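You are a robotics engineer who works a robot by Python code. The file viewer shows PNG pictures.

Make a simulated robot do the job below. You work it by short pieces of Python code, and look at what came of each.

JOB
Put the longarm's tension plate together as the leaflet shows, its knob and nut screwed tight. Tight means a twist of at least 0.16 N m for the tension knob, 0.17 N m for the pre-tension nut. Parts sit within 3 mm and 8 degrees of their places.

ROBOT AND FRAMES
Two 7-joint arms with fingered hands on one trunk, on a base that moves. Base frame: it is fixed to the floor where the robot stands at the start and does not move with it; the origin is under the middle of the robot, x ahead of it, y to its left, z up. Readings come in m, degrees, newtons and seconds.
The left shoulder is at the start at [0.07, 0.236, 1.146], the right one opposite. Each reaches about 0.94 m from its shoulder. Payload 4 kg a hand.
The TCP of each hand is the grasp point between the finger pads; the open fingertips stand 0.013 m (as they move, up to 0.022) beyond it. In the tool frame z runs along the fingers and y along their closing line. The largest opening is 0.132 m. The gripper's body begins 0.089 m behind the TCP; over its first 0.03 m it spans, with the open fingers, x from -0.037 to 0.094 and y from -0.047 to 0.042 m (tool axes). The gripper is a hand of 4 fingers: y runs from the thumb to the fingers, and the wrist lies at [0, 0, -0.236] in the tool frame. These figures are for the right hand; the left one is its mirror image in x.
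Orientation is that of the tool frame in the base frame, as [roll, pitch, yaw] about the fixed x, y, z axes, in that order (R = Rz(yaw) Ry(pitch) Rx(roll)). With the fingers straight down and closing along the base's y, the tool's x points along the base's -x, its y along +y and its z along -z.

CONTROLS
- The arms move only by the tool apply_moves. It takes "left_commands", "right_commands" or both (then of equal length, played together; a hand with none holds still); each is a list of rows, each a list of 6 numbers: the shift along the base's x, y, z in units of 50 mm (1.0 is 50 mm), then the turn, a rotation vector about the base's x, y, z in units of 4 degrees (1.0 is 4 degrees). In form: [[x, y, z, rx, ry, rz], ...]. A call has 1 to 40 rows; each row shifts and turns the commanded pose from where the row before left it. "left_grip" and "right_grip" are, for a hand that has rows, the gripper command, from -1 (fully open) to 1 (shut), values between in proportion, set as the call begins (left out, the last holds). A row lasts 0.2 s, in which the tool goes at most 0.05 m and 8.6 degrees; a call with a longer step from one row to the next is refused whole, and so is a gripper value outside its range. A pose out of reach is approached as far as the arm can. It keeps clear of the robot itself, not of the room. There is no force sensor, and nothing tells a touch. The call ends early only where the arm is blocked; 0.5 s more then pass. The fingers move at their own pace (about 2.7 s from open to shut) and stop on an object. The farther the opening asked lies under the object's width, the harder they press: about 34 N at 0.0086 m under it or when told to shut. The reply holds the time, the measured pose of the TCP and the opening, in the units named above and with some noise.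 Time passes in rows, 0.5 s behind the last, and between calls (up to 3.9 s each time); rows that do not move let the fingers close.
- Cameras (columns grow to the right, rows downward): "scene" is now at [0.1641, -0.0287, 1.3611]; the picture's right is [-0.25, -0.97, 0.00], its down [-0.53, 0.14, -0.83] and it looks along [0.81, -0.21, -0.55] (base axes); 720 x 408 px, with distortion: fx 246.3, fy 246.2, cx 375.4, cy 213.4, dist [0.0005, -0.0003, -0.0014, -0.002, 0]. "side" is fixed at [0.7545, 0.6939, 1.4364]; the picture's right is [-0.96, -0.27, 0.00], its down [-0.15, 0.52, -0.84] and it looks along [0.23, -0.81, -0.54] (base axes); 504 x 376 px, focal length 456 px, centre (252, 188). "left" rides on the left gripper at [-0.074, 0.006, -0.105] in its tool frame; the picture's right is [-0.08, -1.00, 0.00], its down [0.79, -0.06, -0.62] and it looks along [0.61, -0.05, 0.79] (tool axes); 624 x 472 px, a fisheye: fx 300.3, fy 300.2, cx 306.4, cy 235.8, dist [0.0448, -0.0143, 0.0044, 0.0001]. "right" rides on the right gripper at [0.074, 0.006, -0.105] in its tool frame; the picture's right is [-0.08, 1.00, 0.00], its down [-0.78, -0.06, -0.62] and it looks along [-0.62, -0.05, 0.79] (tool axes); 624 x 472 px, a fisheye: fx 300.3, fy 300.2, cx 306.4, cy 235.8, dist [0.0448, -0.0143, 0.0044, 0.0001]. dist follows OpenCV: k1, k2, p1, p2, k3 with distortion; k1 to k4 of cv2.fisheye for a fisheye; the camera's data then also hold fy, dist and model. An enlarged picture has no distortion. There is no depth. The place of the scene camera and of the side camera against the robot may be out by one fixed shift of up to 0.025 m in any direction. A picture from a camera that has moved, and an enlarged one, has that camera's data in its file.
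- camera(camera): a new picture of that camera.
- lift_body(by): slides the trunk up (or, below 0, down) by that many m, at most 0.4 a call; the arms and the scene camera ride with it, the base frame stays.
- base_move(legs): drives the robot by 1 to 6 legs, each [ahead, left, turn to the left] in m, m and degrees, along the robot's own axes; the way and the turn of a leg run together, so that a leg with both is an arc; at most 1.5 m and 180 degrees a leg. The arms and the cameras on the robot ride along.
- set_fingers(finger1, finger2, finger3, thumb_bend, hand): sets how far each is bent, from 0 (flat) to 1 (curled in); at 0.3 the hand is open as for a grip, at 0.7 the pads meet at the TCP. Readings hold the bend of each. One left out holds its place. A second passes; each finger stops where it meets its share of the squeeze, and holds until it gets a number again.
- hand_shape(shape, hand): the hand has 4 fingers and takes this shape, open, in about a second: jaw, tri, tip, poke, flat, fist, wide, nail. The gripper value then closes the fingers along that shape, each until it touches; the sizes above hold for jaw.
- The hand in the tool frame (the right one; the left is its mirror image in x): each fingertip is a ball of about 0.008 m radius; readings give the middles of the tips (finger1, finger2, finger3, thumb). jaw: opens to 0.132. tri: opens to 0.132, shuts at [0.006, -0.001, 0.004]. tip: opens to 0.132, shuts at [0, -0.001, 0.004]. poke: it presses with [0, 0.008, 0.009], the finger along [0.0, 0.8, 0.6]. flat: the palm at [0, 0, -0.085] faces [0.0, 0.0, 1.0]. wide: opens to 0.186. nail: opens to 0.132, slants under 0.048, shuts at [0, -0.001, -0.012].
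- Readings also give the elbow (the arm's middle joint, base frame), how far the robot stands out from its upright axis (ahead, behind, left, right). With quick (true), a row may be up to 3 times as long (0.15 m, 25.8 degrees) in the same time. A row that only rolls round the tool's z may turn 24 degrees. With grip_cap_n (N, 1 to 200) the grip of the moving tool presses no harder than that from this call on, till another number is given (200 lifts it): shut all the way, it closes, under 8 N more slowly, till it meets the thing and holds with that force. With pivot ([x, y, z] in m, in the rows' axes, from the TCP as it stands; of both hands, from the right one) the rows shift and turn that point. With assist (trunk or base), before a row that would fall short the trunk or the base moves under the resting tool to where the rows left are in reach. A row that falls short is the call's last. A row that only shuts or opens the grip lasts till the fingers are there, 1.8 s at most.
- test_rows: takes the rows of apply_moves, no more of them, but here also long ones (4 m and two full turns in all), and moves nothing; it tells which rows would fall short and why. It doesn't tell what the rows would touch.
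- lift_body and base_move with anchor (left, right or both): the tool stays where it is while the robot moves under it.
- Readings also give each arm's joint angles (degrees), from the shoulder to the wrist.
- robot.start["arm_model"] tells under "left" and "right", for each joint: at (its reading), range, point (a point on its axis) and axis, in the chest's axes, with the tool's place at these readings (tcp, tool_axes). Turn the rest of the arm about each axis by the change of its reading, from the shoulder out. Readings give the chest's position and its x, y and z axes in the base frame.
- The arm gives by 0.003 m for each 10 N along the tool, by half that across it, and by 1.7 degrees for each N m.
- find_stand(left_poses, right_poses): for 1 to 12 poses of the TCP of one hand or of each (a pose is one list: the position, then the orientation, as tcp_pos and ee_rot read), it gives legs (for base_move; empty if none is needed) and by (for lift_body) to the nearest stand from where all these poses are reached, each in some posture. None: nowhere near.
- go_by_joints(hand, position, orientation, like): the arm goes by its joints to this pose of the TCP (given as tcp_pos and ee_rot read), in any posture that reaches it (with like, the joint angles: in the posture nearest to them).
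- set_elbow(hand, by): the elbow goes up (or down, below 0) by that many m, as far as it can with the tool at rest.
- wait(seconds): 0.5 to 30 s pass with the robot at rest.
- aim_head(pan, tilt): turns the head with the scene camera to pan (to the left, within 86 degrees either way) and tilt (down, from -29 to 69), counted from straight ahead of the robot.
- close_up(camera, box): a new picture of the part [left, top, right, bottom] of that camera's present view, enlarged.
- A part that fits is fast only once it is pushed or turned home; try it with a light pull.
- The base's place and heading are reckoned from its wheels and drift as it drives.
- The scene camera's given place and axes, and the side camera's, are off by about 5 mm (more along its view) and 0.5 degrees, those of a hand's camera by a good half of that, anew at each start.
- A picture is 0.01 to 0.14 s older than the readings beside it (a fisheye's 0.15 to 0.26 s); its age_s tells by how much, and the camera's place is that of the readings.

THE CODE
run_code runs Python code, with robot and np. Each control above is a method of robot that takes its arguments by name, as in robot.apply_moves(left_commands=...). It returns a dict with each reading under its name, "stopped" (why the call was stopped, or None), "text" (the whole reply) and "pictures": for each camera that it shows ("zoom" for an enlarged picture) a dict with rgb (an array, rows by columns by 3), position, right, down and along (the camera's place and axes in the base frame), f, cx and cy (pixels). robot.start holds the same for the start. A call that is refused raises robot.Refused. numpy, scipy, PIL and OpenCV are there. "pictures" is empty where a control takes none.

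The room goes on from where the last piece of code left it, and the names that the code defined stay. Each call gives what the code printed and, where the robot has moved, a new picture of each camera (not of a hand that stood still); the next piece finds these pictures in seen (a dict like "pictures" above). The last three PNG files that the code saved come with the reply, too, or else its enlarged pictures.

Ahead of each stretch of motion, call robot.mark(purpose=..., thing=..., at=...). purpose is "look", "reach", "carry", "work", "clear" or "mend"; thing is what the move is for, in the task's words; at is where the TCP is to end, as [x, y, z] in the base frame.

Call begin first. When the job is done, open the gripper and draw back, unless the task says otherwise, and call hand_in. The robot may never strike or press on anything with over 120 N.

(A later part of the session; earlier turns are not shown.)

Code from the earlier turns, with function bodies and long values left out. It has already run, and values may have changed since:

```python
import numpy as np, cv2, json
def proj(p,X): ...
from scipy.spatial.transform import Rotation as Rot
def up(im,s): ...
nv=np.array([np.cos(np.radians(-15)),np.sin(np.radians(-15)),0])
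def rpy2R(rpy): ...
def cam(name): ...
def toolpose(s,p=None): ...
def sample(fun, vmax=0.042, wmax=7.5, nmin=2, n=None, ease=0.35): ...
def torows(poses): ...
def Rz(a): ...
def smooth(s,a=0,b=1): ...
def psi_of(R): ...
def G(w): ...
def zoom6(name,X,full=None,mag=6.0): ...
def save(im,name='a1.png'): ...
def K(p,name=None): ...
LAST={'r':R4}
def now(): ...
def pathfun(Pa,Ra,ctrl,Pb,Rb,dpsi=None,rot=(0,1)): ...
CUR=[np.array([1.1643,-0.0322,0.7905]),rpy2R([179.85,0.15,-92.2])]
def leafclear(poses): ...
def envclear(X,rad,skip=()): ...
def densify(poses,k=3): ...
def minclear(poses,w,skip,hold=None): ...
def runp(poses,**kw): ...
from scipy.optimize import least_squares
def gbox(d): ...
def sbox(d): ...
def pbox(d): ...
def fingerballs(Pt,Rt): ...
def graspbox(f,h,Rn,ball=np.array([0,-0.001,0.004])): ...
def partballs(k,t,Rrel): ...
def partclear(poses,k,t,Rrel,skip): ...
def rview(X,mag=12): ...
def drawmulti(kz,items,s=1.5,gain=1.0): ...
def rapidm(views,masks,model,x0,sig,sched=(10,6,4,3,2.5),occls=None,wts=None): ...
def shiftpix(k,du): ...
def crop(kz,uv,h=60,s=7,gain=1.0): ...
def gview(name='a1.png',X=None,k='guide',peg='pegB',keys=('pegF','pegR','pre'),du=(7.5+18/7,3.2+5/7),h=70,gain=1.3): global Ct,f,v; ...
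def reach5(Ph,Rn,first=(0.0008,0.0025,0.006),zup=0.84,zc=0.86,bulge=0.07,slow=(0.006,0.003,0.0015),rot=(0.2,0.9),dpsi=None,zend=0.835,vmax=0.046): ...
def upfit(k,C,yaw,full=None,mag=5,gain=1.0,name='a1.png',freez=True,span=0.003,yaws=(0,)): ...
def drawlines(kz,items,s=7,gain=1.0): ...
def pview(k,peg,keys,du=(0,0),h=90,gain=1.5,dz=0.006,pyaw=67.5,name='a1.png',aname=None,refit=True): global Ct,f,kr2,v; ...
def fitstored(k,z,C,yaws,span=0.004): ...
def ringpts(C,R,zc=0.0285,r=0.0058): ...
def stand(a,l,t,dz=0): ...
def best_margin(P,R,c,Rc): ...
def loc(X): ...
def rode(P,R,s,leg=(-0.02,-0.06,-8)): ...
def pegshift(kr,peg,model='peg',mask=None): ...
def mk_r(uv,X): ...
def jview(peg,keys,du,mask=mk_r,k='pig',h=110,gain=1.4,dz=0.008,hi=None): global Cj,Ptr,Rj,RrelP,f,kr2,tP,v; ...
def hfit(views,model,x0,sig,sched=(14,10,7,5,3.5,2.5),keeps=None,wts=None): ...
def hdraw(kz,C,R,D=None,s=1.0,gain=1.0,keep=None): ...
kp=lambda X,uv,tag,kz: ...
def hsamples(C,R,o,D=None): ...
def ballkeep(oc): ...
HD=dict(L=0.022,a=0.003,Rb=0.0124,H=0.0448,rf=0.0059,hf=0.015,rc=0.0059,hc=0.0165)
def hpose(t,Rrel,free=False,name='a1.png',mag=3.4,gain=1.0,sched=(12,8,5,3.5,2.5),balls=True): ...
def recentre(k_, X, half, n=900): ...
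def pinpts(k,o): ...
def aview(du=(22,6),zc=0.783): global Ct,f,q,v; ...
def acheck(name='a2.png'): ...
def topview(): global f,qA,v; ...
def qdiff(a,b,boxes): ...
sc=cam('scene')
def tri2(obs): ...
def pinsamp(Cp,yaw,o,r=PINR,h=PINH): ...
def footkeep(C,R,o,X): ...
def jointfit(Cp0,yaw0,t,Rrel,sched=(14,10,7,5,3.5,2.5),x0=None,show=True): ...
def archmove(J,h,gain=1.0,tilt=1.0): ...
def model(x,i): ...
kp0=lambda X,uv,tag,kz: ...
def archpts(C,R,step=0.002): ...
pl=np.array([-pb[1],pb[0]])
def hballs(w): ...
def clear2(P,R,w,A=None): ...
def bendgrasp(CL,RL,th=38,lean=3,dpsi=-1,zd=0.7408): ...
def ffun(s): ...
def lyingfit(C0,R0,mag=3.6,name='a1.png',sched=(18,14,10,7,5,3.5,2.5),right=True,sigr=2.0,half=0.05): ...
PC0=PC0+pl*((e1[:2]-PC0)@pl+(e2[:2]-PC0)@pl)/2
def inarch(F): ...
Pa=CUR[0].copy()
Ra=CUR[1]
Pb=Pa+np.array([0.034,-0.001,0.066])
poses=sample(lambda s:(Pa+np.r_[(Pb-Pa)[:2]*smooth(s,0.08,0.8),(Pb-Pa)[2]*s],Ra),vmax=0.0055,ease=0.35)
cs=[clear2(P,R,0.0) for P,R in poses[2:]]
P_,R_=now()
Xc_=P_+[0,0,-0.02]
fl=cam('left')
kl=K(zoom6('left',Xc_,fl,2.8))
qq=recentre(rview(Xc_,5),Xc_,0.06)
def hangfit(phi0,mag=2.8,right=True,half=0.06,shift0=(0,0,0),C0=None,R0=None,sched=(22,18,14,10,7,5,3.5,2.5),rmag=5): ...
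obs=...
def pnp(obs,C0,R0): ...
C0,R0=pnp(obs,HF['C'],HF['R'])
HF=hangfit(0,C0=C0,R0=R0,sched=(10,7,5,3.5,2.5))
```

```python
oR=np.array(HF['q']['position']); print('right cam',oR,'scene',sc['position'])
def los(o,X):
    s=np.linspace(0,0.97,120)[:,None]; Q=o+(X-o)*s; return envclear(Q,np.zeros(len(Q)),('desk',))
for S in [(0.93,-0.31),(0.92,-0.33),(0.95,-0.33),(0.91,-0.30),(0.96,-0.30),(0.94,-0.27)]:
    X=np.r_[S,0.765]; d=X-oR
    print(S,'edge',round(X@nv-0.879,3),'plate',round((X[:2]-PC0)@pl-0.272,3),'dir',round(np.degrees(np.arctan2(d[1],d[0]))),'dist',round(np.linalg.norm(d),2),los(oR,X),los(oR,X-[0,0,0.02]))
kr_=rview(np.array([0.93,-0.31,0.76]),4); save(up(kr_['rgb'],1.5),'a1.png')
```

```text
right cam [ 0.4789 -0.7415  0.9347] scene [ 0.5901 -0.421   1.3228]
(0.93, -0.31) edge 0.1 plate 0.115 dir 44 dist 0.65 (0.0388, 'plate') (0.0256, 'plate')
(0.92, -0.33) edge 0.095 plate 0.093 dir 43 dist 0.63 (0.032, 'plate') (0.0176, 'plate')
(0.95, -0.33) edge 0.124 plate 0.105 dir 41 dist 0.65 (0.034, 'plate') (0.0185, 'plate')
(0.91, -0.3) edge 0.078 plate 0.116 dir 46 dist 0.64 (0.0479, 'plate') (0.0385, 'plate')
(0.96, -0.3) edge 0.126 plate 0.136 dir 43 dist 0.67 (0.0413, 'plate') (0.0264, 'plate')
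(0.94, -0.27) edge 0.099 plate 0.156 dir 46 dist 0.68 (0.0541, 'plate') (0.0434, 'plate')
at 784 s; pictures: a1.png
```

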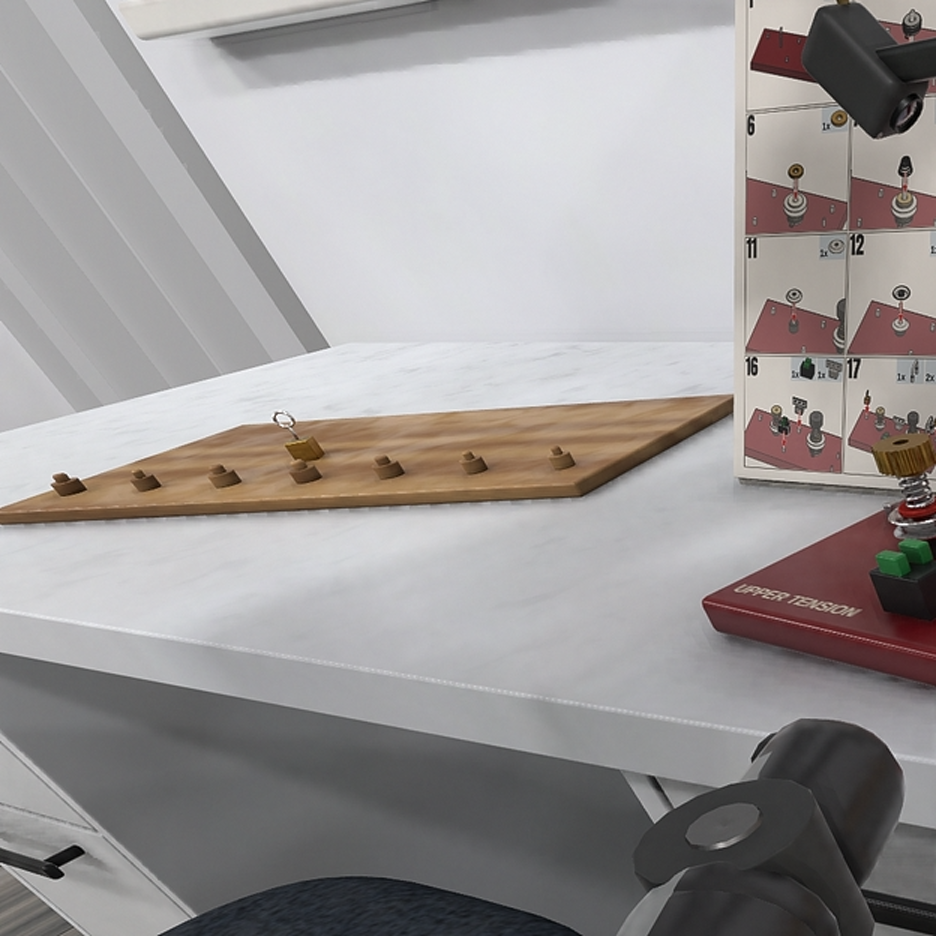

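```python
Pa,Ra=CUR[0].copy(),CUR[1]
Rs=rpy2R([179.7,0,240]); ZD=0.7405
tH=HF['Rt'].T@(HF['C']-HF['P']); RH=HF['Rt'].T@HF['R']
Sfin=np.array([0.94,-0.305]); Ptd=np.r_[Sfin+0.038*Rs[:2,0],ZD+0.0496+0.004]
Ph=Ptd+[0,0,0.012]
ctrl=[Pa+[0.0,0.01,0.10],np.array([0.83,-0.56,0.915]),np.array([0.90,-0.39,0.90]),Ph+[0,0,0.05]]
FP=sample(pathfun(Pa,Ra,ctrl,Ph,Rs),vmax=0.021,wmax=3,ease=0.22)
def hangclear(P,R):
    A=archpts(HF['C']-HF['P'],HF['R']); X=P+A[:,:3]@Rz(psi_of(R)-psi_of(HF['Rt'])).T; return envclear(X,A[:,3],('desk',))
print(len(FP),minclear(FP,0.0,()),min((hangclear(P,R) for P,R in densify(FP[2:])),key=lambda c:c[0]),robot.test_rows(left_commands=torows(FP))['text'][:30])
print(np.array([p for p,_ in FP]).round(3).tolist())
```

```text
26 (0.0434, 'h2') (0.0152, 'main') every row is in reach
left fin
[[0.788, -0.674, 0.821], [0.788, -0.674, 0.826], [0.788, -0.672, 0.835], [0.79, -0.668, 0.848], [0.792, -0.659, 0.863], [0.798, -0.645, 0.877], [0.804, -0.628, 0.887], [0.811, -0.61, 0.893], [0.818, -0.592, 0.897], [0.826, -0.573, 0.899], [0.833, -0.554, 0.9], [0.841, -0.535, 0.9], [0.849, -0.516, 0.899], [0.856, -0.497, 0.897], [0.864, -0.478, 0.895], [0.872, -0.459, 0.891], [0.879, -0.441, 0.887], [0.887, -0.422, 0.882], [0.894, -0.404, 0.875], [0.901, -0.387, 0.868], [0.908, -0.37, 0.858], [0.914, -0.355, 0.846], [0.918, -0.344, 0.832], [0.92, -0.34, 0.819], [0.921, -0.338, 0.811], [0.921, -0.338, 0.806]]
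at 784 s; pictures: scene, side
```

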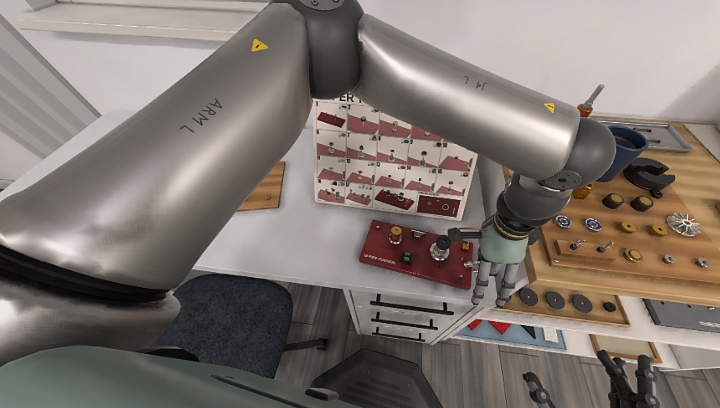

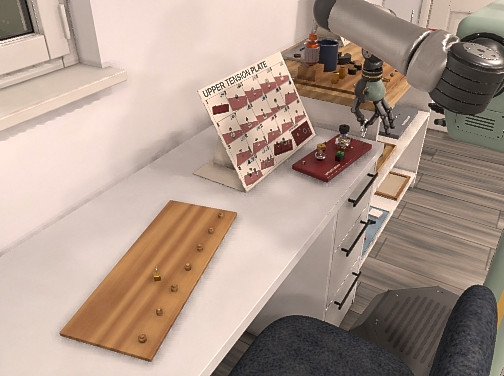

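```python
robot.mark(purpose='mend',thing='arch guide: stand it upright on the desk to grip it anew',at=[float(Sfin[0]),float(Sfin[1]),0.776])
r=runp(FP,hold=1)
P_,R_=now(); dR=Rz(psi_of(R_)-psi_of(HF['Rt']))
HF2=hangfit(0,C0=P_+dR@(HF['C']-HF['P']),R0=dR@HF['R'],sched=(14,10,7,5,3.5,2.5),rmag=8,half=0.06)
```

```text
rows 26 t 790.2 stopped None P [ 0.921  -0.3385  0.805 ] err mm [-0.03 -0.56 -1.09] rpy [ 179.79    0.05 -119.52] w 0.0 tips [0.0003, 0.0016, 0.005] [0.0007, -0.0059, 0.0031] q [109.7, 46.8, -120.1, 126.9, -69.9, 1.7, -20.2]
x [ 1.5 -0.1  0.2] [ 1.1 -2.8 -1.8] [ 1.  -1.7] res 0.27 in-plane tilt 52.7 off-plane 1.8 yaw of normal -30.2
balls in arch frame [[-10.0, -1.8, 31.2], [-11.1, 5.8, 32.5]] up [-0.42 -0.68  0.61] span [-0.28 -0.54 -0.79]
at 790 s; pictures: scene, right, left, side, a1.png, a2.png
```

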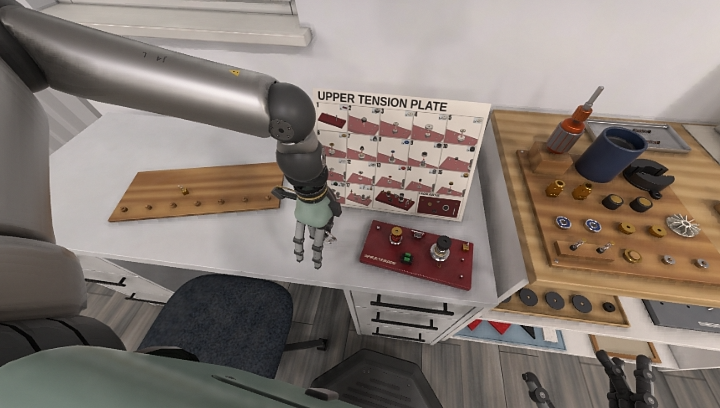

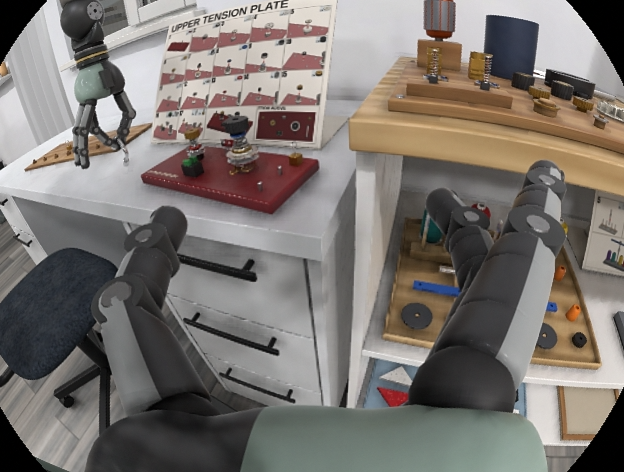

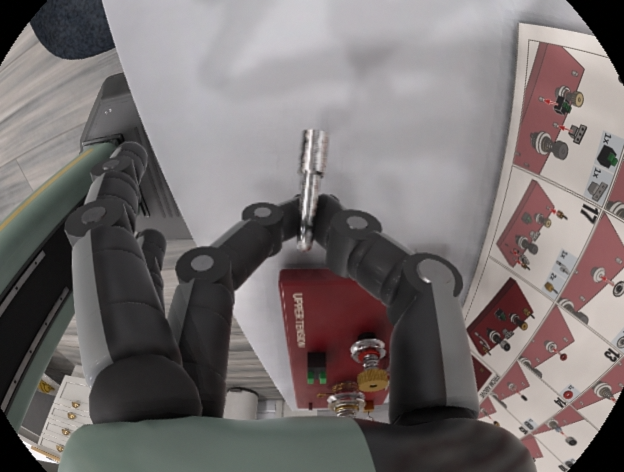

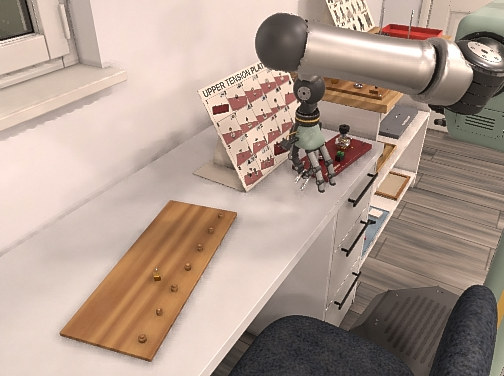

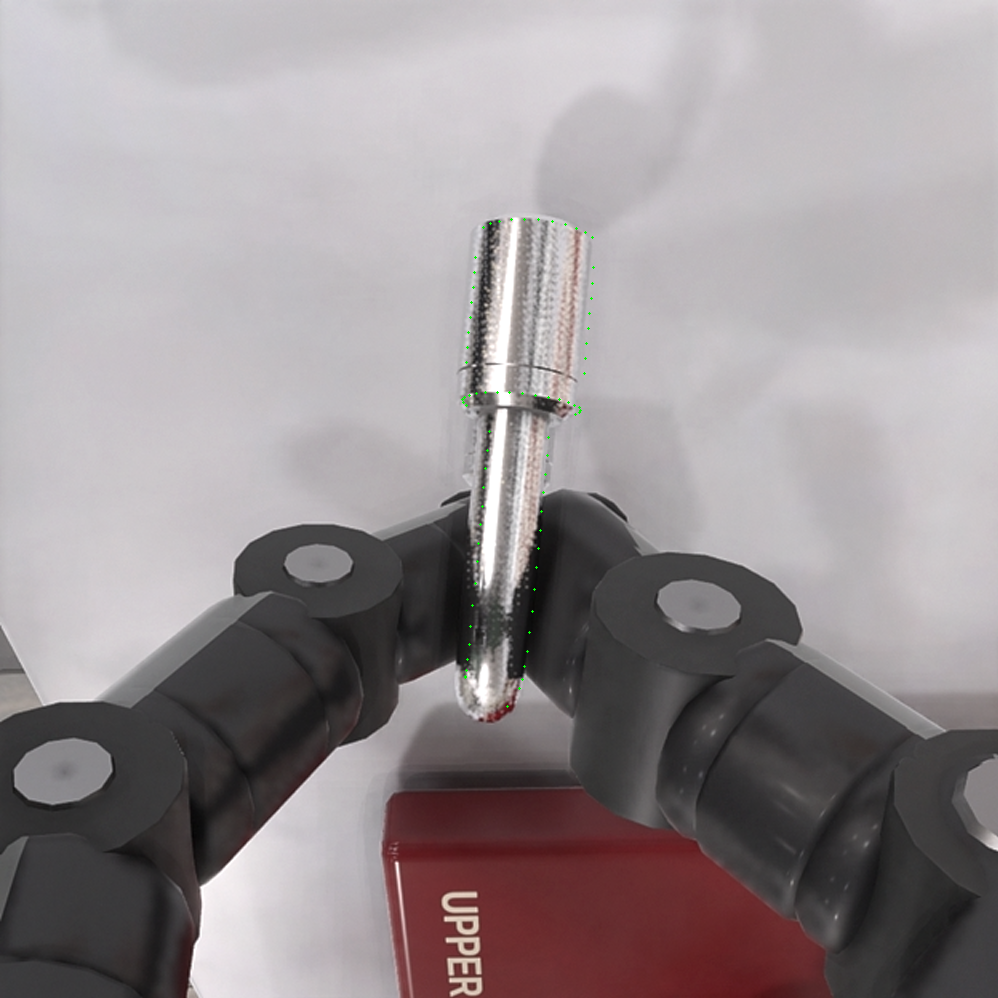

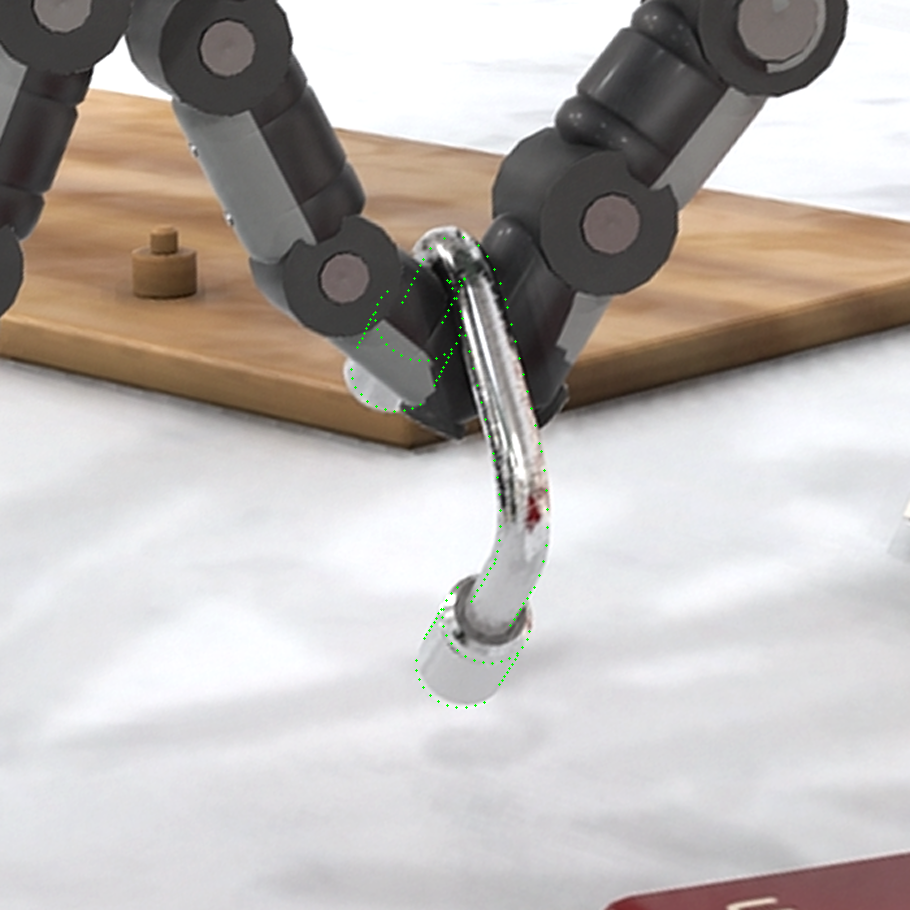

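```python
F=HF2; tp=np.array(LAST['r']['left_fingertips'])[[1,3]]; Bm=F['P']+F['Rt']@tp.mean(0)
Q=F['C']+F['R']@[0.0272,0,0.0]; xh=np.r_[F['Rt'][:2,0],0]; xh/=np.linalg.norm(xh); zz=np.array([0,0,1.])
rho=np.linalg.norm([(Bm-Q)@xh,(Bm-Q)[2]]); a0=np.arctan2(-(Bm-Q)@xh,(Bm-Q)[2]); print('rim',Q,'rho',rho,'a0',np.degrees(a0),'side',(Bm-Q)@np.cross(zz,xh))
Qd=np.r_[Q[:2],0.7405]; side=np.cross(zz,xh)*((Bm-Q)@np.cross(zz,xh))
a1=np.arctan2(0.0272+0.0085,0.030); rho1=np.hypot(0.0272+0.0085,0.030)
Pa=CUR[0].copy(); pts=[Bm]
top=Qd+side+(rho-0.001)*(-xh*np.sin(a0)+zz*np.cos(a0))
for s in (0.3,0.7,0.95): pts.append(Bm+(top-Bm)*s)
for s in (0.05,0.13,0.23,0.34,0.45,0.56,0.67,0.78,0.88,0.96,1.0):
    a=a0+(a1-a0)*s; rr=rho-0.0018+(rho1-rho+0.0018)*s**3
    pts.append(Qd+side+rr*(-xh*np.sin(a)+zz*np.cos(a)))
poses=[(Pa+(p-Bm),CUR[1]) for p in pts]; print(np.array([p for p,_ in poses]).round(4))
r=runp(poses,hold=1)
R0=np.c_[xh,np.cross(zz,xh),zz]; C0=Qd-xh*0.0272
HF3=hangfit(0,C0=C0,R0=R0,sched=(18,14,10,7,5,3.5,2.5),rmag=8,half=0.06)
```

```text
rim [ 0.9235 -0.3376  0.7516] rho 0.04941223143648733 a0 -2.8583577379646203 side 0.00038001819350166237
[[ 0.921  -0.3379  0.8061]
 [ 0.921  -0.3379  0.8025]
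 [ 0.921  -0.3379  0.7976]
 [ 0.921  -0.3379  0.7946]
 [ 0.9221 -0.3359  0.7933]
 [ 0.9239 -0.3329  0.7931]
 [ 0.926  -0.3291  0.7926]
 [ 0.9283 -0.325   0.7916]
 [ 0.9306 -0.321   0.79  ]
 [ 0.9327 -0.3172  0.788 ]
 [ 0.9348 -0.3136  0.7855]
 [ 0.9366 -0.3103  0.7826]
 [ 0.9382 -0.3076  0.7796]
 [ 0.9393 -0.3056  0.777 ]
 [ 0.9398 -0.3047  0.7757]]
rows 15 t 793.7 stopped None P [ 0.9396 -0.3059  0.7751] err mm [-0.21 -1.2  -0.56] rpy [ 179.93    0.08 -119.63] w 0.0 tips [-0.0004, 0.0031, 0.0055] [0.0007, -0.0059, 0.0031] q [108.4, 51.4, -124.6, 124.3, -67.3, -1.5, -28.0]
x [-4.3 -0.3 -2. ] [-1.1  0.9 -4.4] [ 2.  -1.1] res 0.31 in-plane tilt -1.4 off-plane -0.2 yaw of normal -34.0
balls in arch frame [[-10.3, -2.1, 31.3], [-9.8, 7.0, 33.7]] up [0.02 0.02 1.  ] span [-0.56 -0.83  0.02]
at 794 s; pictures: scene, left, side, a1.png, a2.png
```

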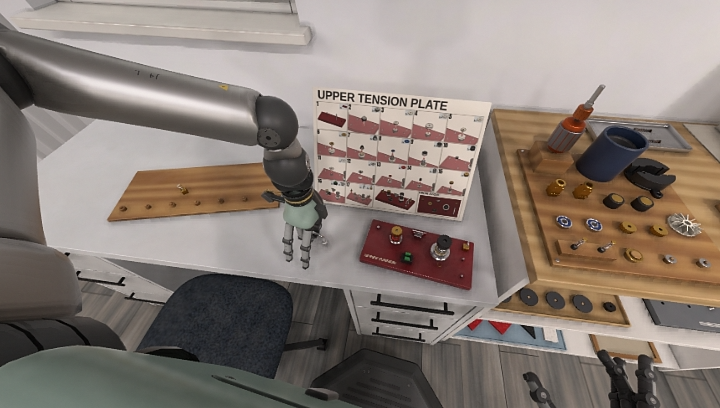

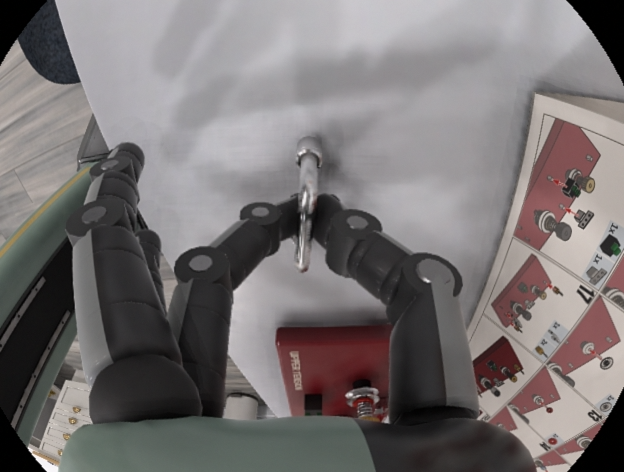

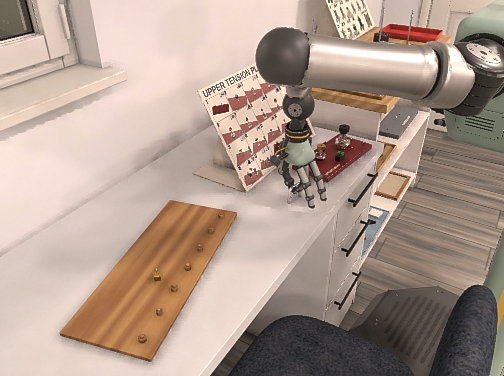

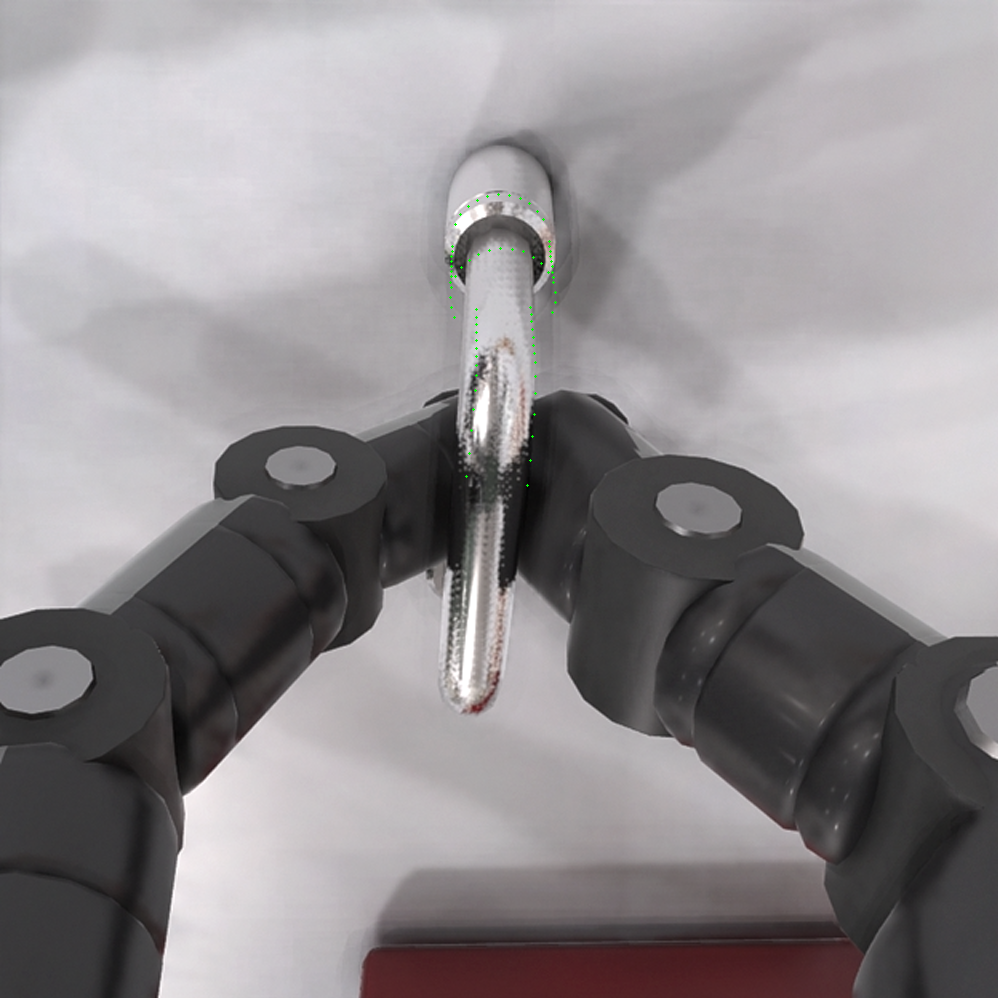

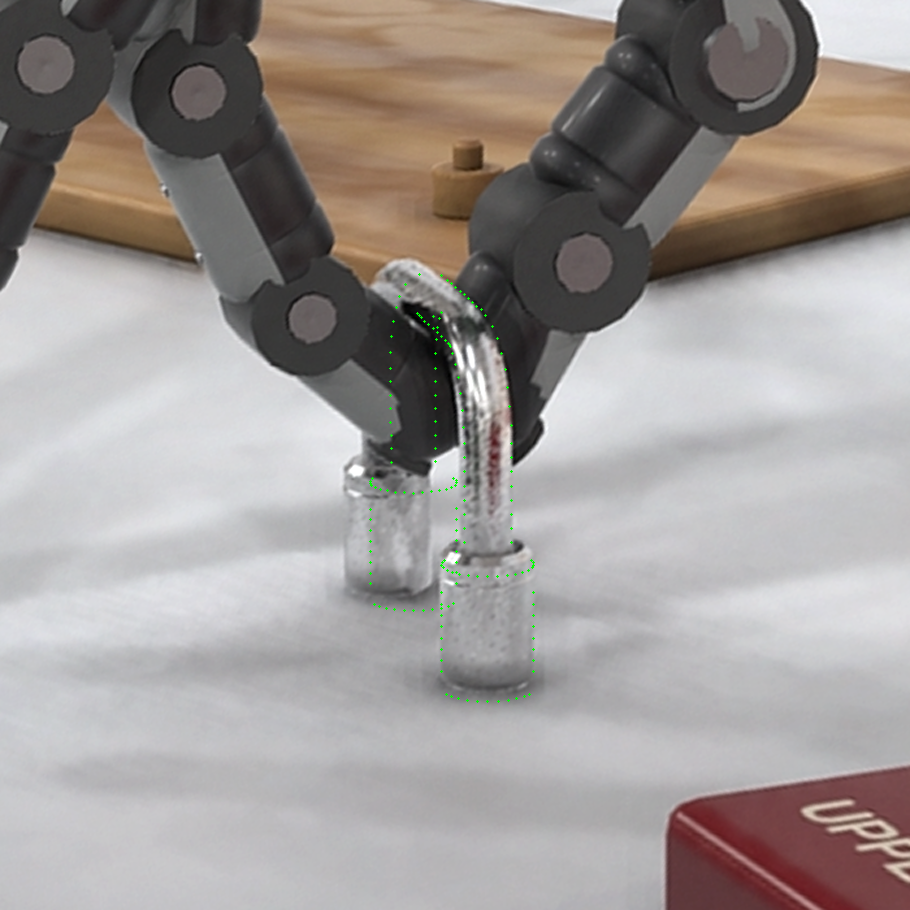

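```python
Pa,Ra=CUR[0].copy(),CUR[1]
r=runp([(Pa,Ra),(Pa,Ra)],grip=G(0.068),cap=8)
def standfit(C0,yaw0,mag=3.0,sched=(18,14,10,7,5,3.5,2.5),qtags=(0,1,2,3,4),sz=0.001,rs=0.003,half=0.045,x6=(0,0)):
    full=cam('left'); Pt,Rt=toolpose('left',full); Cc=C0+[0,0,0.024]
    kl=K(zoom6('left',Cc,full,mag)); kb=ballkeep(fingerballs(Pt,Rt)); kp=lambda X,uv,tag,kz:kb(X,uv,tag,kz)&(tag!=5)
    q=recentre(rview(Cc,10),Cc,half,n=600); kq=lambda X,uv,tag,kz:np.isin(tag,qtags)&kb(X,uv,tag,kz)
    rt,dn=np.array(q['right']),np.array(q['down'])
    model=lambda x,i:(C0+x[:3]+(0 if i==0 else rt*(x[4]+x6[0])+dn*(x[5]+x6[1])),Rz(yaw0+x[3]),HD)
    x,e=hfit([kl,q],model,np.zeros(6),[.003,.003,sz,3,rs,rs],sched=sched,keeps=[kp,kq]); C,R,_=model(x,0)
    print('C',C,'yaw',round(yaw0+x[3],1),'rshift',((x[4:]+x6)*1e3).round(1),'res',round(e,2))
    save(hdraw(kl,C,R,s=1.6,gain=1.0,keep=kp),'a1.png'); im=hdraw(q,*model(x,1)[:2],s=1.6,gain=1.0); sh=model(x,1)[0]-C
    tp=np.array(LAST['r']['left_fingertips']); tp[1,0]=0; tp[3,0]=0
    for p,rr in zip(tp[[1,3]],(0.008,0.0093)):
        X=Pt+Rt@p+sh; u=np.array(proj(q,X))*1.6; cv2.circle(im,tuple(int(a_) for a_ in u),int(1.6*rr*q['f']/np.linalg.norm(X-q['position'])),(255,255,0),1)
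    save(im,'a2.png')
    F=dict(C=C,R=R,yaw=yaw0+x[3],P=Pt,Rt=Rt,kl=kl,q=q,rs=x[4:]+x6); print('balls in arch frame',(((Pt+tp[[1,3]]@Rt.T)-C)@R*1e3).round(1).tolist()); return F
obs=[(HF3['q'],1.3,[0.022,0,0],(487,678)),(HF3['q'],1.3,[-0.022,0,0],(388,585)),(HF3['q'],1.3,[0.022,0,0.0165],(487,552)),(HF3['kl'],1.6,[-0.022,0,0.0165],(499,248)),(HF3['kl'],1.6,[-0.022,0,0],(499,190)),(HF3['kl'],1.6,[0.0184,0,0.0412],(470,685))]
C0,R0=pnp(obs,HF3['C'],HF3['R']); print(C0,psi_of(R0)); C0[2]=0.7405
SF=standfit(C0,psi_of(R0))
```

```text
rows 1 t 794.8 stopped None P [ 0.9395 -0.3059  0.7752] err mm [-0.34 -1.18 -0.46] rpy [ 179.92    0.08 -119.63] w 0.0673 tips [0.0002, 0.0423, 0.005] [0.0002, -0.0429, 0.0047] q [108.4, 51.4, -124.6, 124.3, -67.3, -1.5, -28.0]
[ 1.4 -1.8 -3.1 -0.  -2.2  1.6  0.1  1.4  2.7  2.3  1.1 -2.5  1.5  1.4  0.3]
[ 0.9375 -0.3096  0.7394] -118.09043815282455
C [ 0.9364 -0.3099  0.7392] yaw -119.1 rshift [ 0.8 -0.7] res 0.32
balls in arch frame [[-5.4, -41.6, 31.0], [-4.6, 43.6, 31.2]]
at 795 s; pictures: scene, left, side, a1.png, a2.png
```

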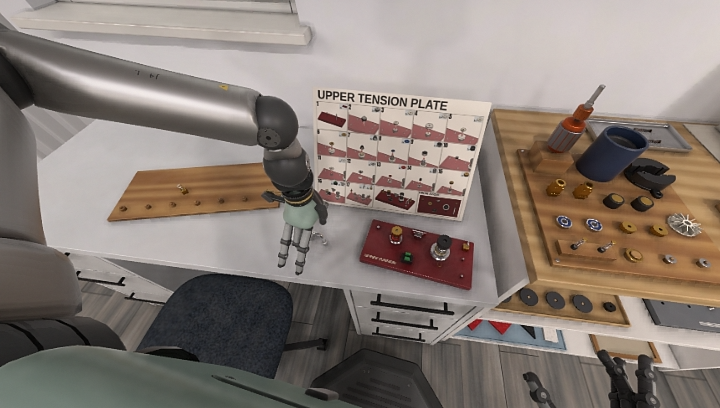

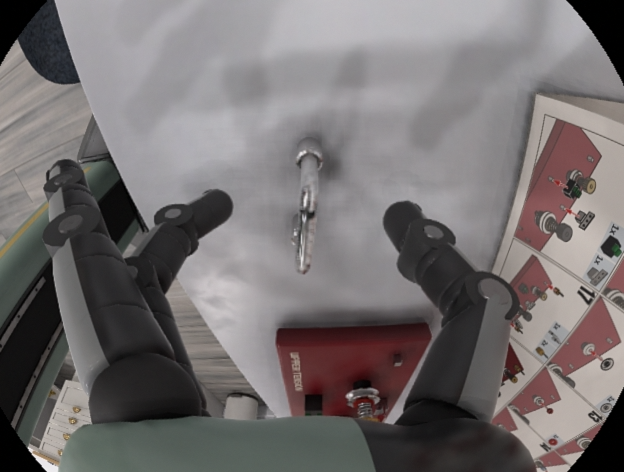

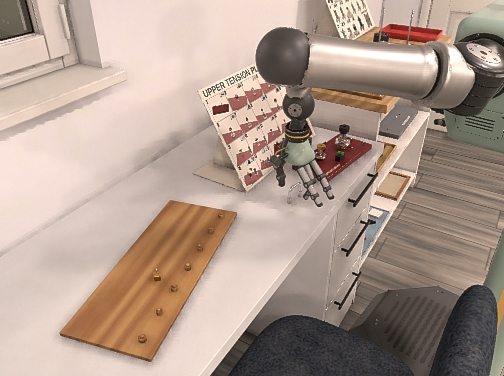

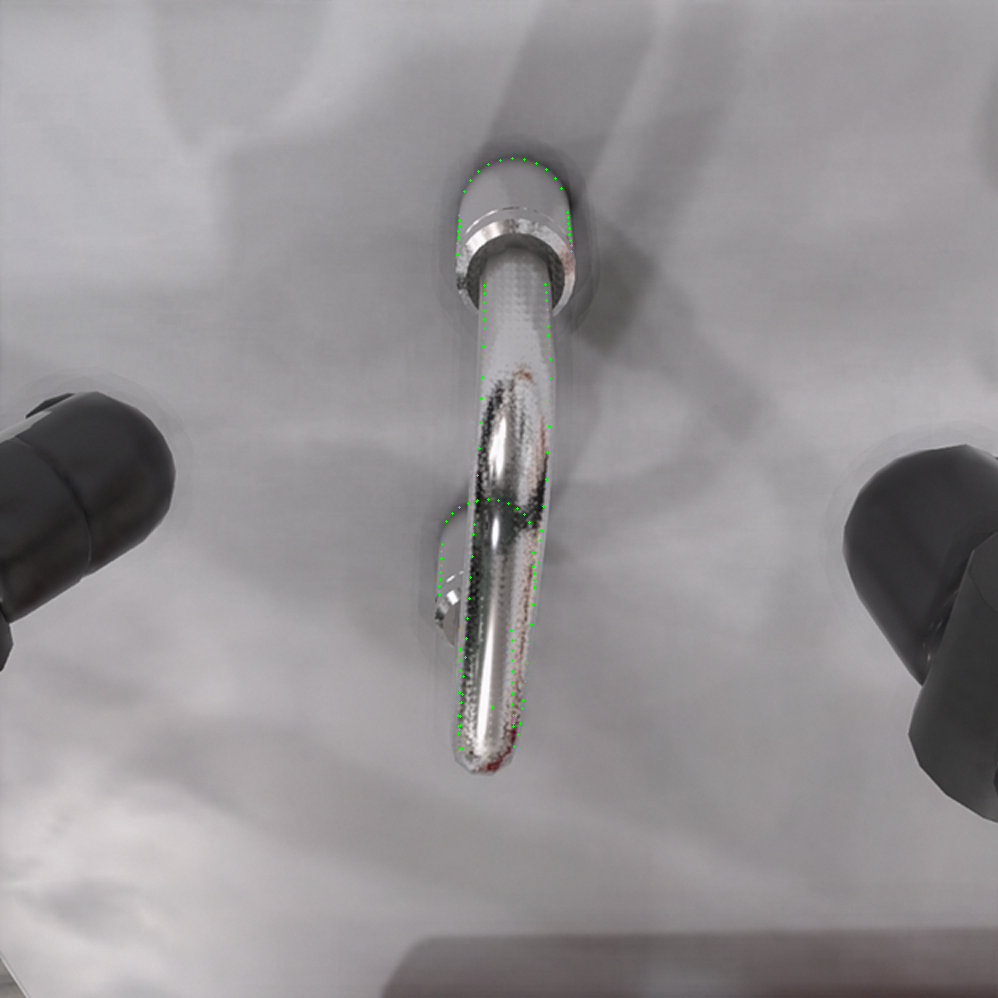

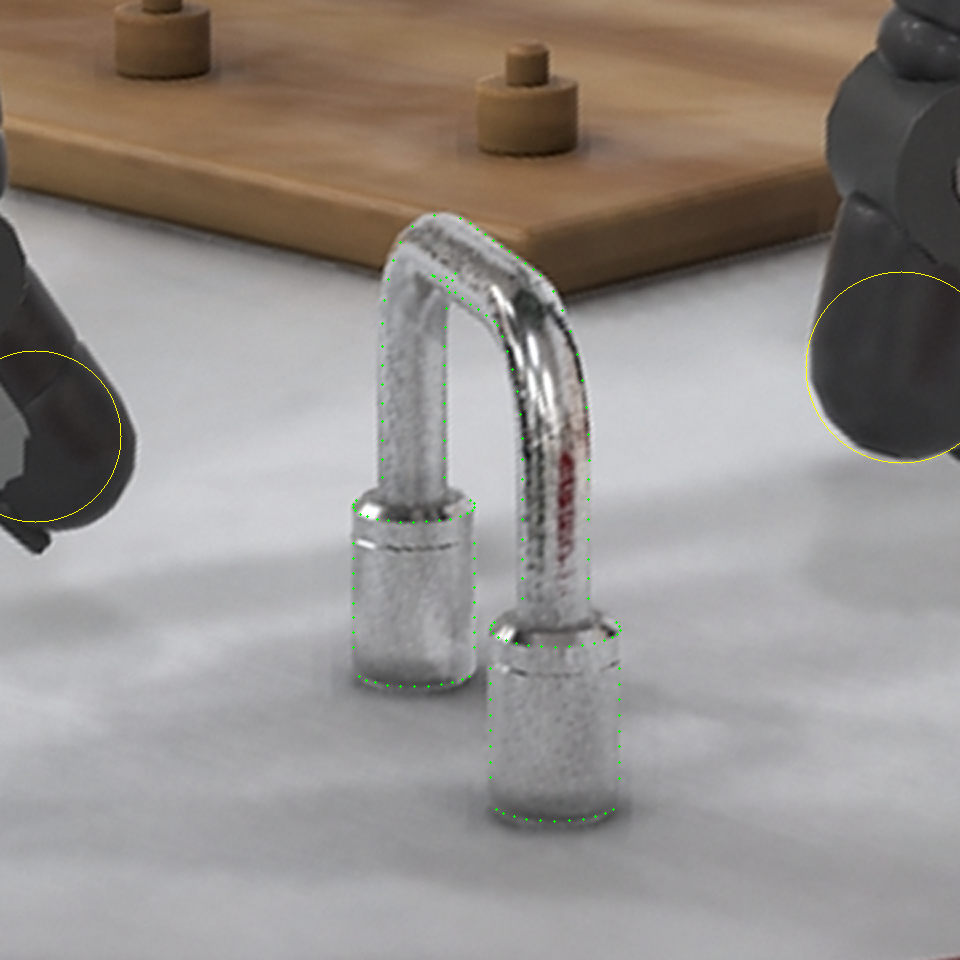

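```python
Pa,Ra=CUR[0].copy(),CUR[1]
psiP=SF['yaw']+270; RP=rpy2R([177.7,0,psiP-0.35]); Cst=SF['C'].copy(); Cst[2]=0.7397
Pgoal=Cst+[0,0,0.0255]-RP@[0,-0.0005,0.0043]; Pb=Pa+(Pgoal-SF['P'])
dps=(psiP-0.35-psi_of(Ra)+180)%360-180; rv=Rot.from_matrix((Rz(dps)@Ra).T@RP).as_rotvec()
FP=sample(lambda s:(Pa+(Pb-Pa)*smooth(s,0,0.6),Rz(dps*s)@Ra@Rot.from_rotvec(rv*s).as_matrix()),wmax=8.3,ease=0.4)
AS=archpts(Cst,SF['R']); cs=[clear2(P+SF['P']-Pa,R,0.069,AS) for P,R in FP]; print(len(FP),dps,{k:min(c[k] for c in cs) for k in cs[0]},leafclear(FP))
robot.mark(purpose='mend',thing='arch guide: grip it by its legs',at=[float(a) for a in Pgoal])
if min(c['arch'] for c in cs)>4 and leafclear(FP)>0.015:
    r=runp(FP,hold=1)
    SF2=standfit(Cst,SF['yaw'],mag=2.8,x6=SF['rs'])
```

```text
14 -89.46545906467804 {'plate': 57.6, 'desk': 13.4, 'bench': 396.5, 'parts': 70.6, 'arch': 8.0, 'rhand': 428.9} 0.072
rows 14 t 797.8 stopped None P [ 0.9365 -0.3094  0.7699] err mm [-0.38 -1.04 -0.07] rpy [177.77  -0.05 150.55] w 0.0678 tips [0.0002, 0.0423, 0.005] [0.0004, -0.044, 0.004] q [109.1, 47.9, -127.1, 124.5, -66.2, -2.8, -114.9]
C [ 0.935  -0.3089  0.7407] yaw -119.2 rshift [2.  1.3] res 0.24
balls in arch frame [[-42.8, 1.8, 25.8], [43.5, 1.3, 23.5]]
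at 798 s; pictures: scene, left, side, a1.png, a2.png
```

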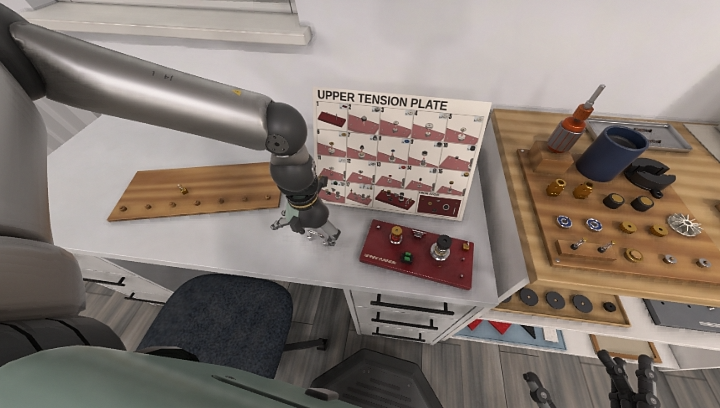

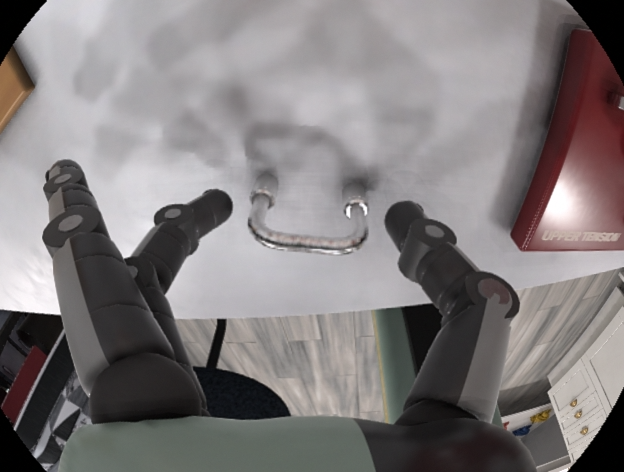

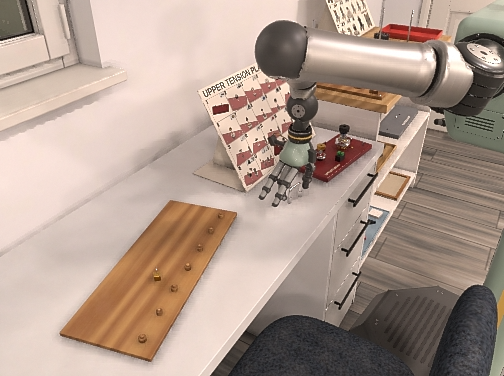

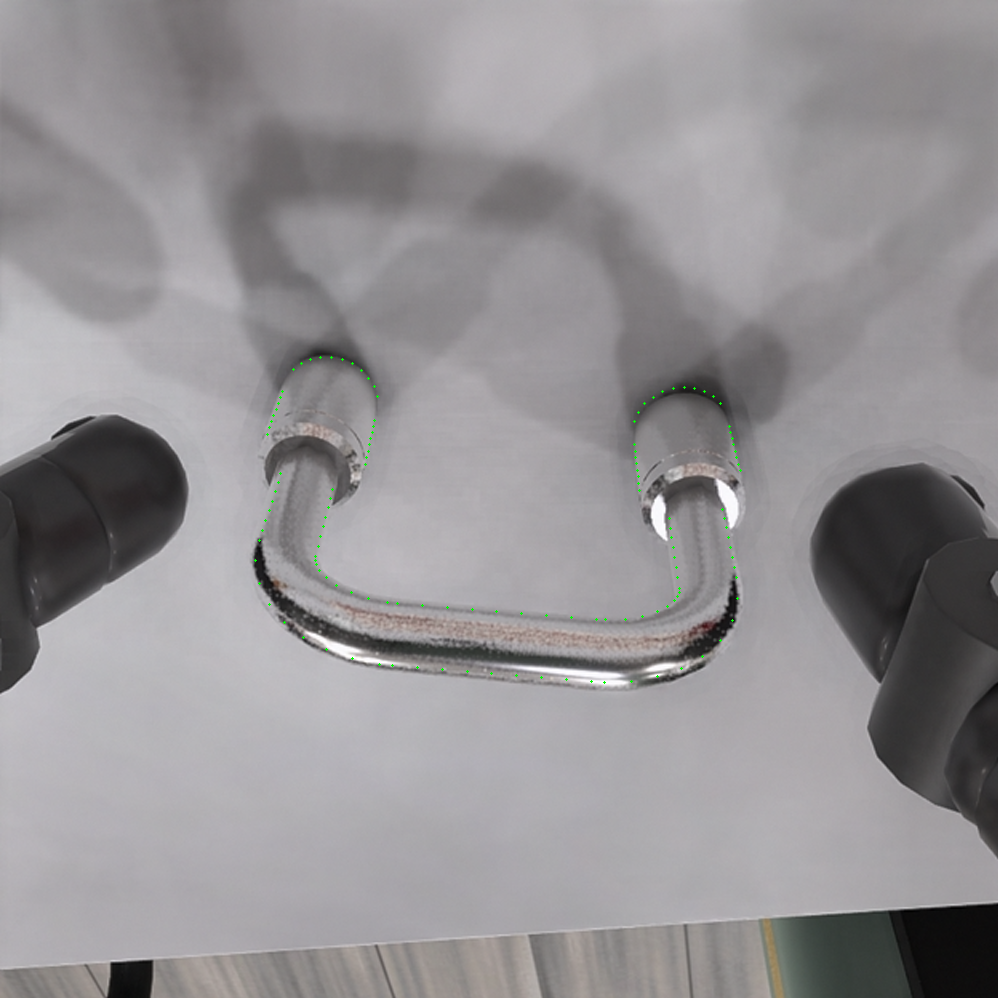

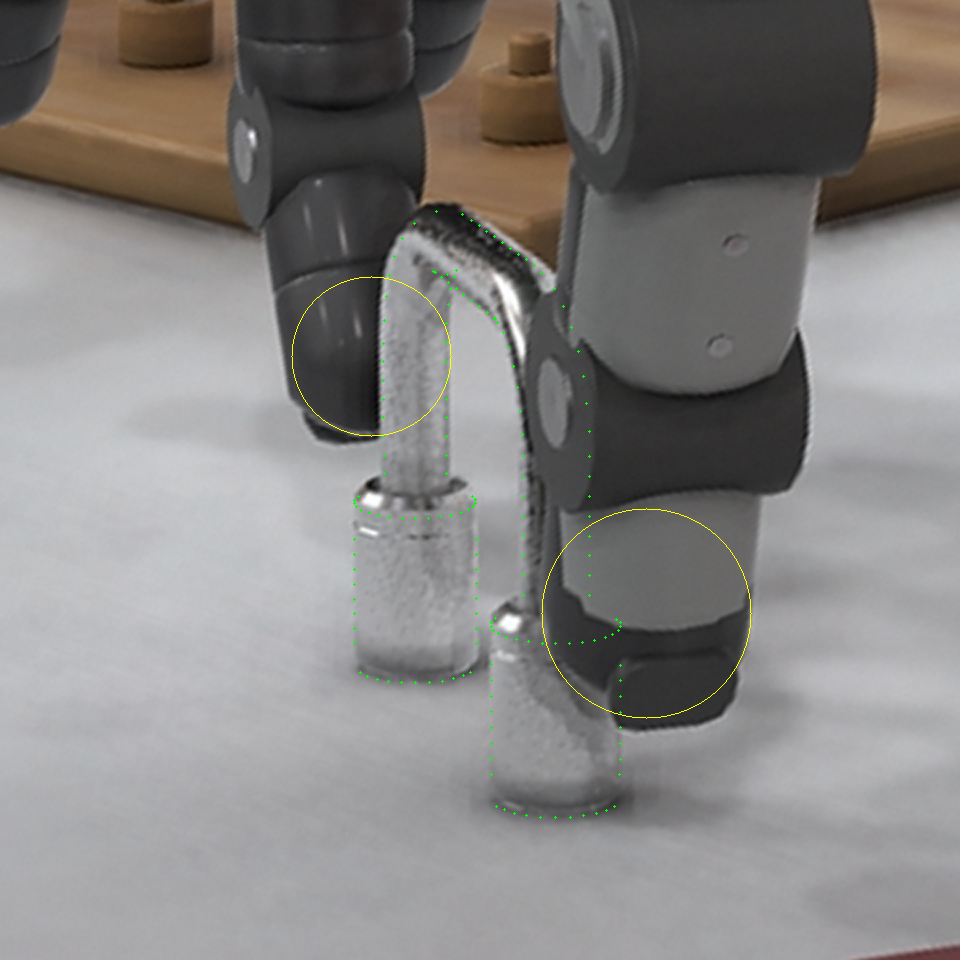

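```python
Pa,Ra=CUR[0].copy(),CUR[1]; d=SF2['R']@[-0.0003,-0.0013,0.0008]
r=runp([(Pa,Ra),(Pa+d,Ra),(Pa+d,Ra)],grip=G(0.052),cap=3)
SF3=standfit(SF2['C'],SF2['yaw'],mag=2.8,x6=SF2['rs'],sched=(10,7,5,3.5,2.5),half=0.035)
save(up(SF3['q']['rgb'],1.6),'a3.png')
```

```text
rows 2 t 798.6 stopped None P [ 0.9354 -0.308   0.77  ] err mm [-0.51 -0.51 -0.82] rpy [177.9   -0.01 150.67] w 0.0539 tips [0.0002, 0.0342, 0.0049] [-0.0004, -0.0369, 0.0024] q [109.3, 48.2, -127.0, 124.9, -66.4, -2.8, -114.7]
C [ 0.9353 -0.3092  0.7413] yaw -119.2 rshift [1.7 2. ] res 0.23
balls in arch frame [[-35.4, -0.4, 25.0], [35.7, -0.6, 24.9]]
at 799 s; pictures: scene, left, side, a1.png, a2.png, a3.png
```

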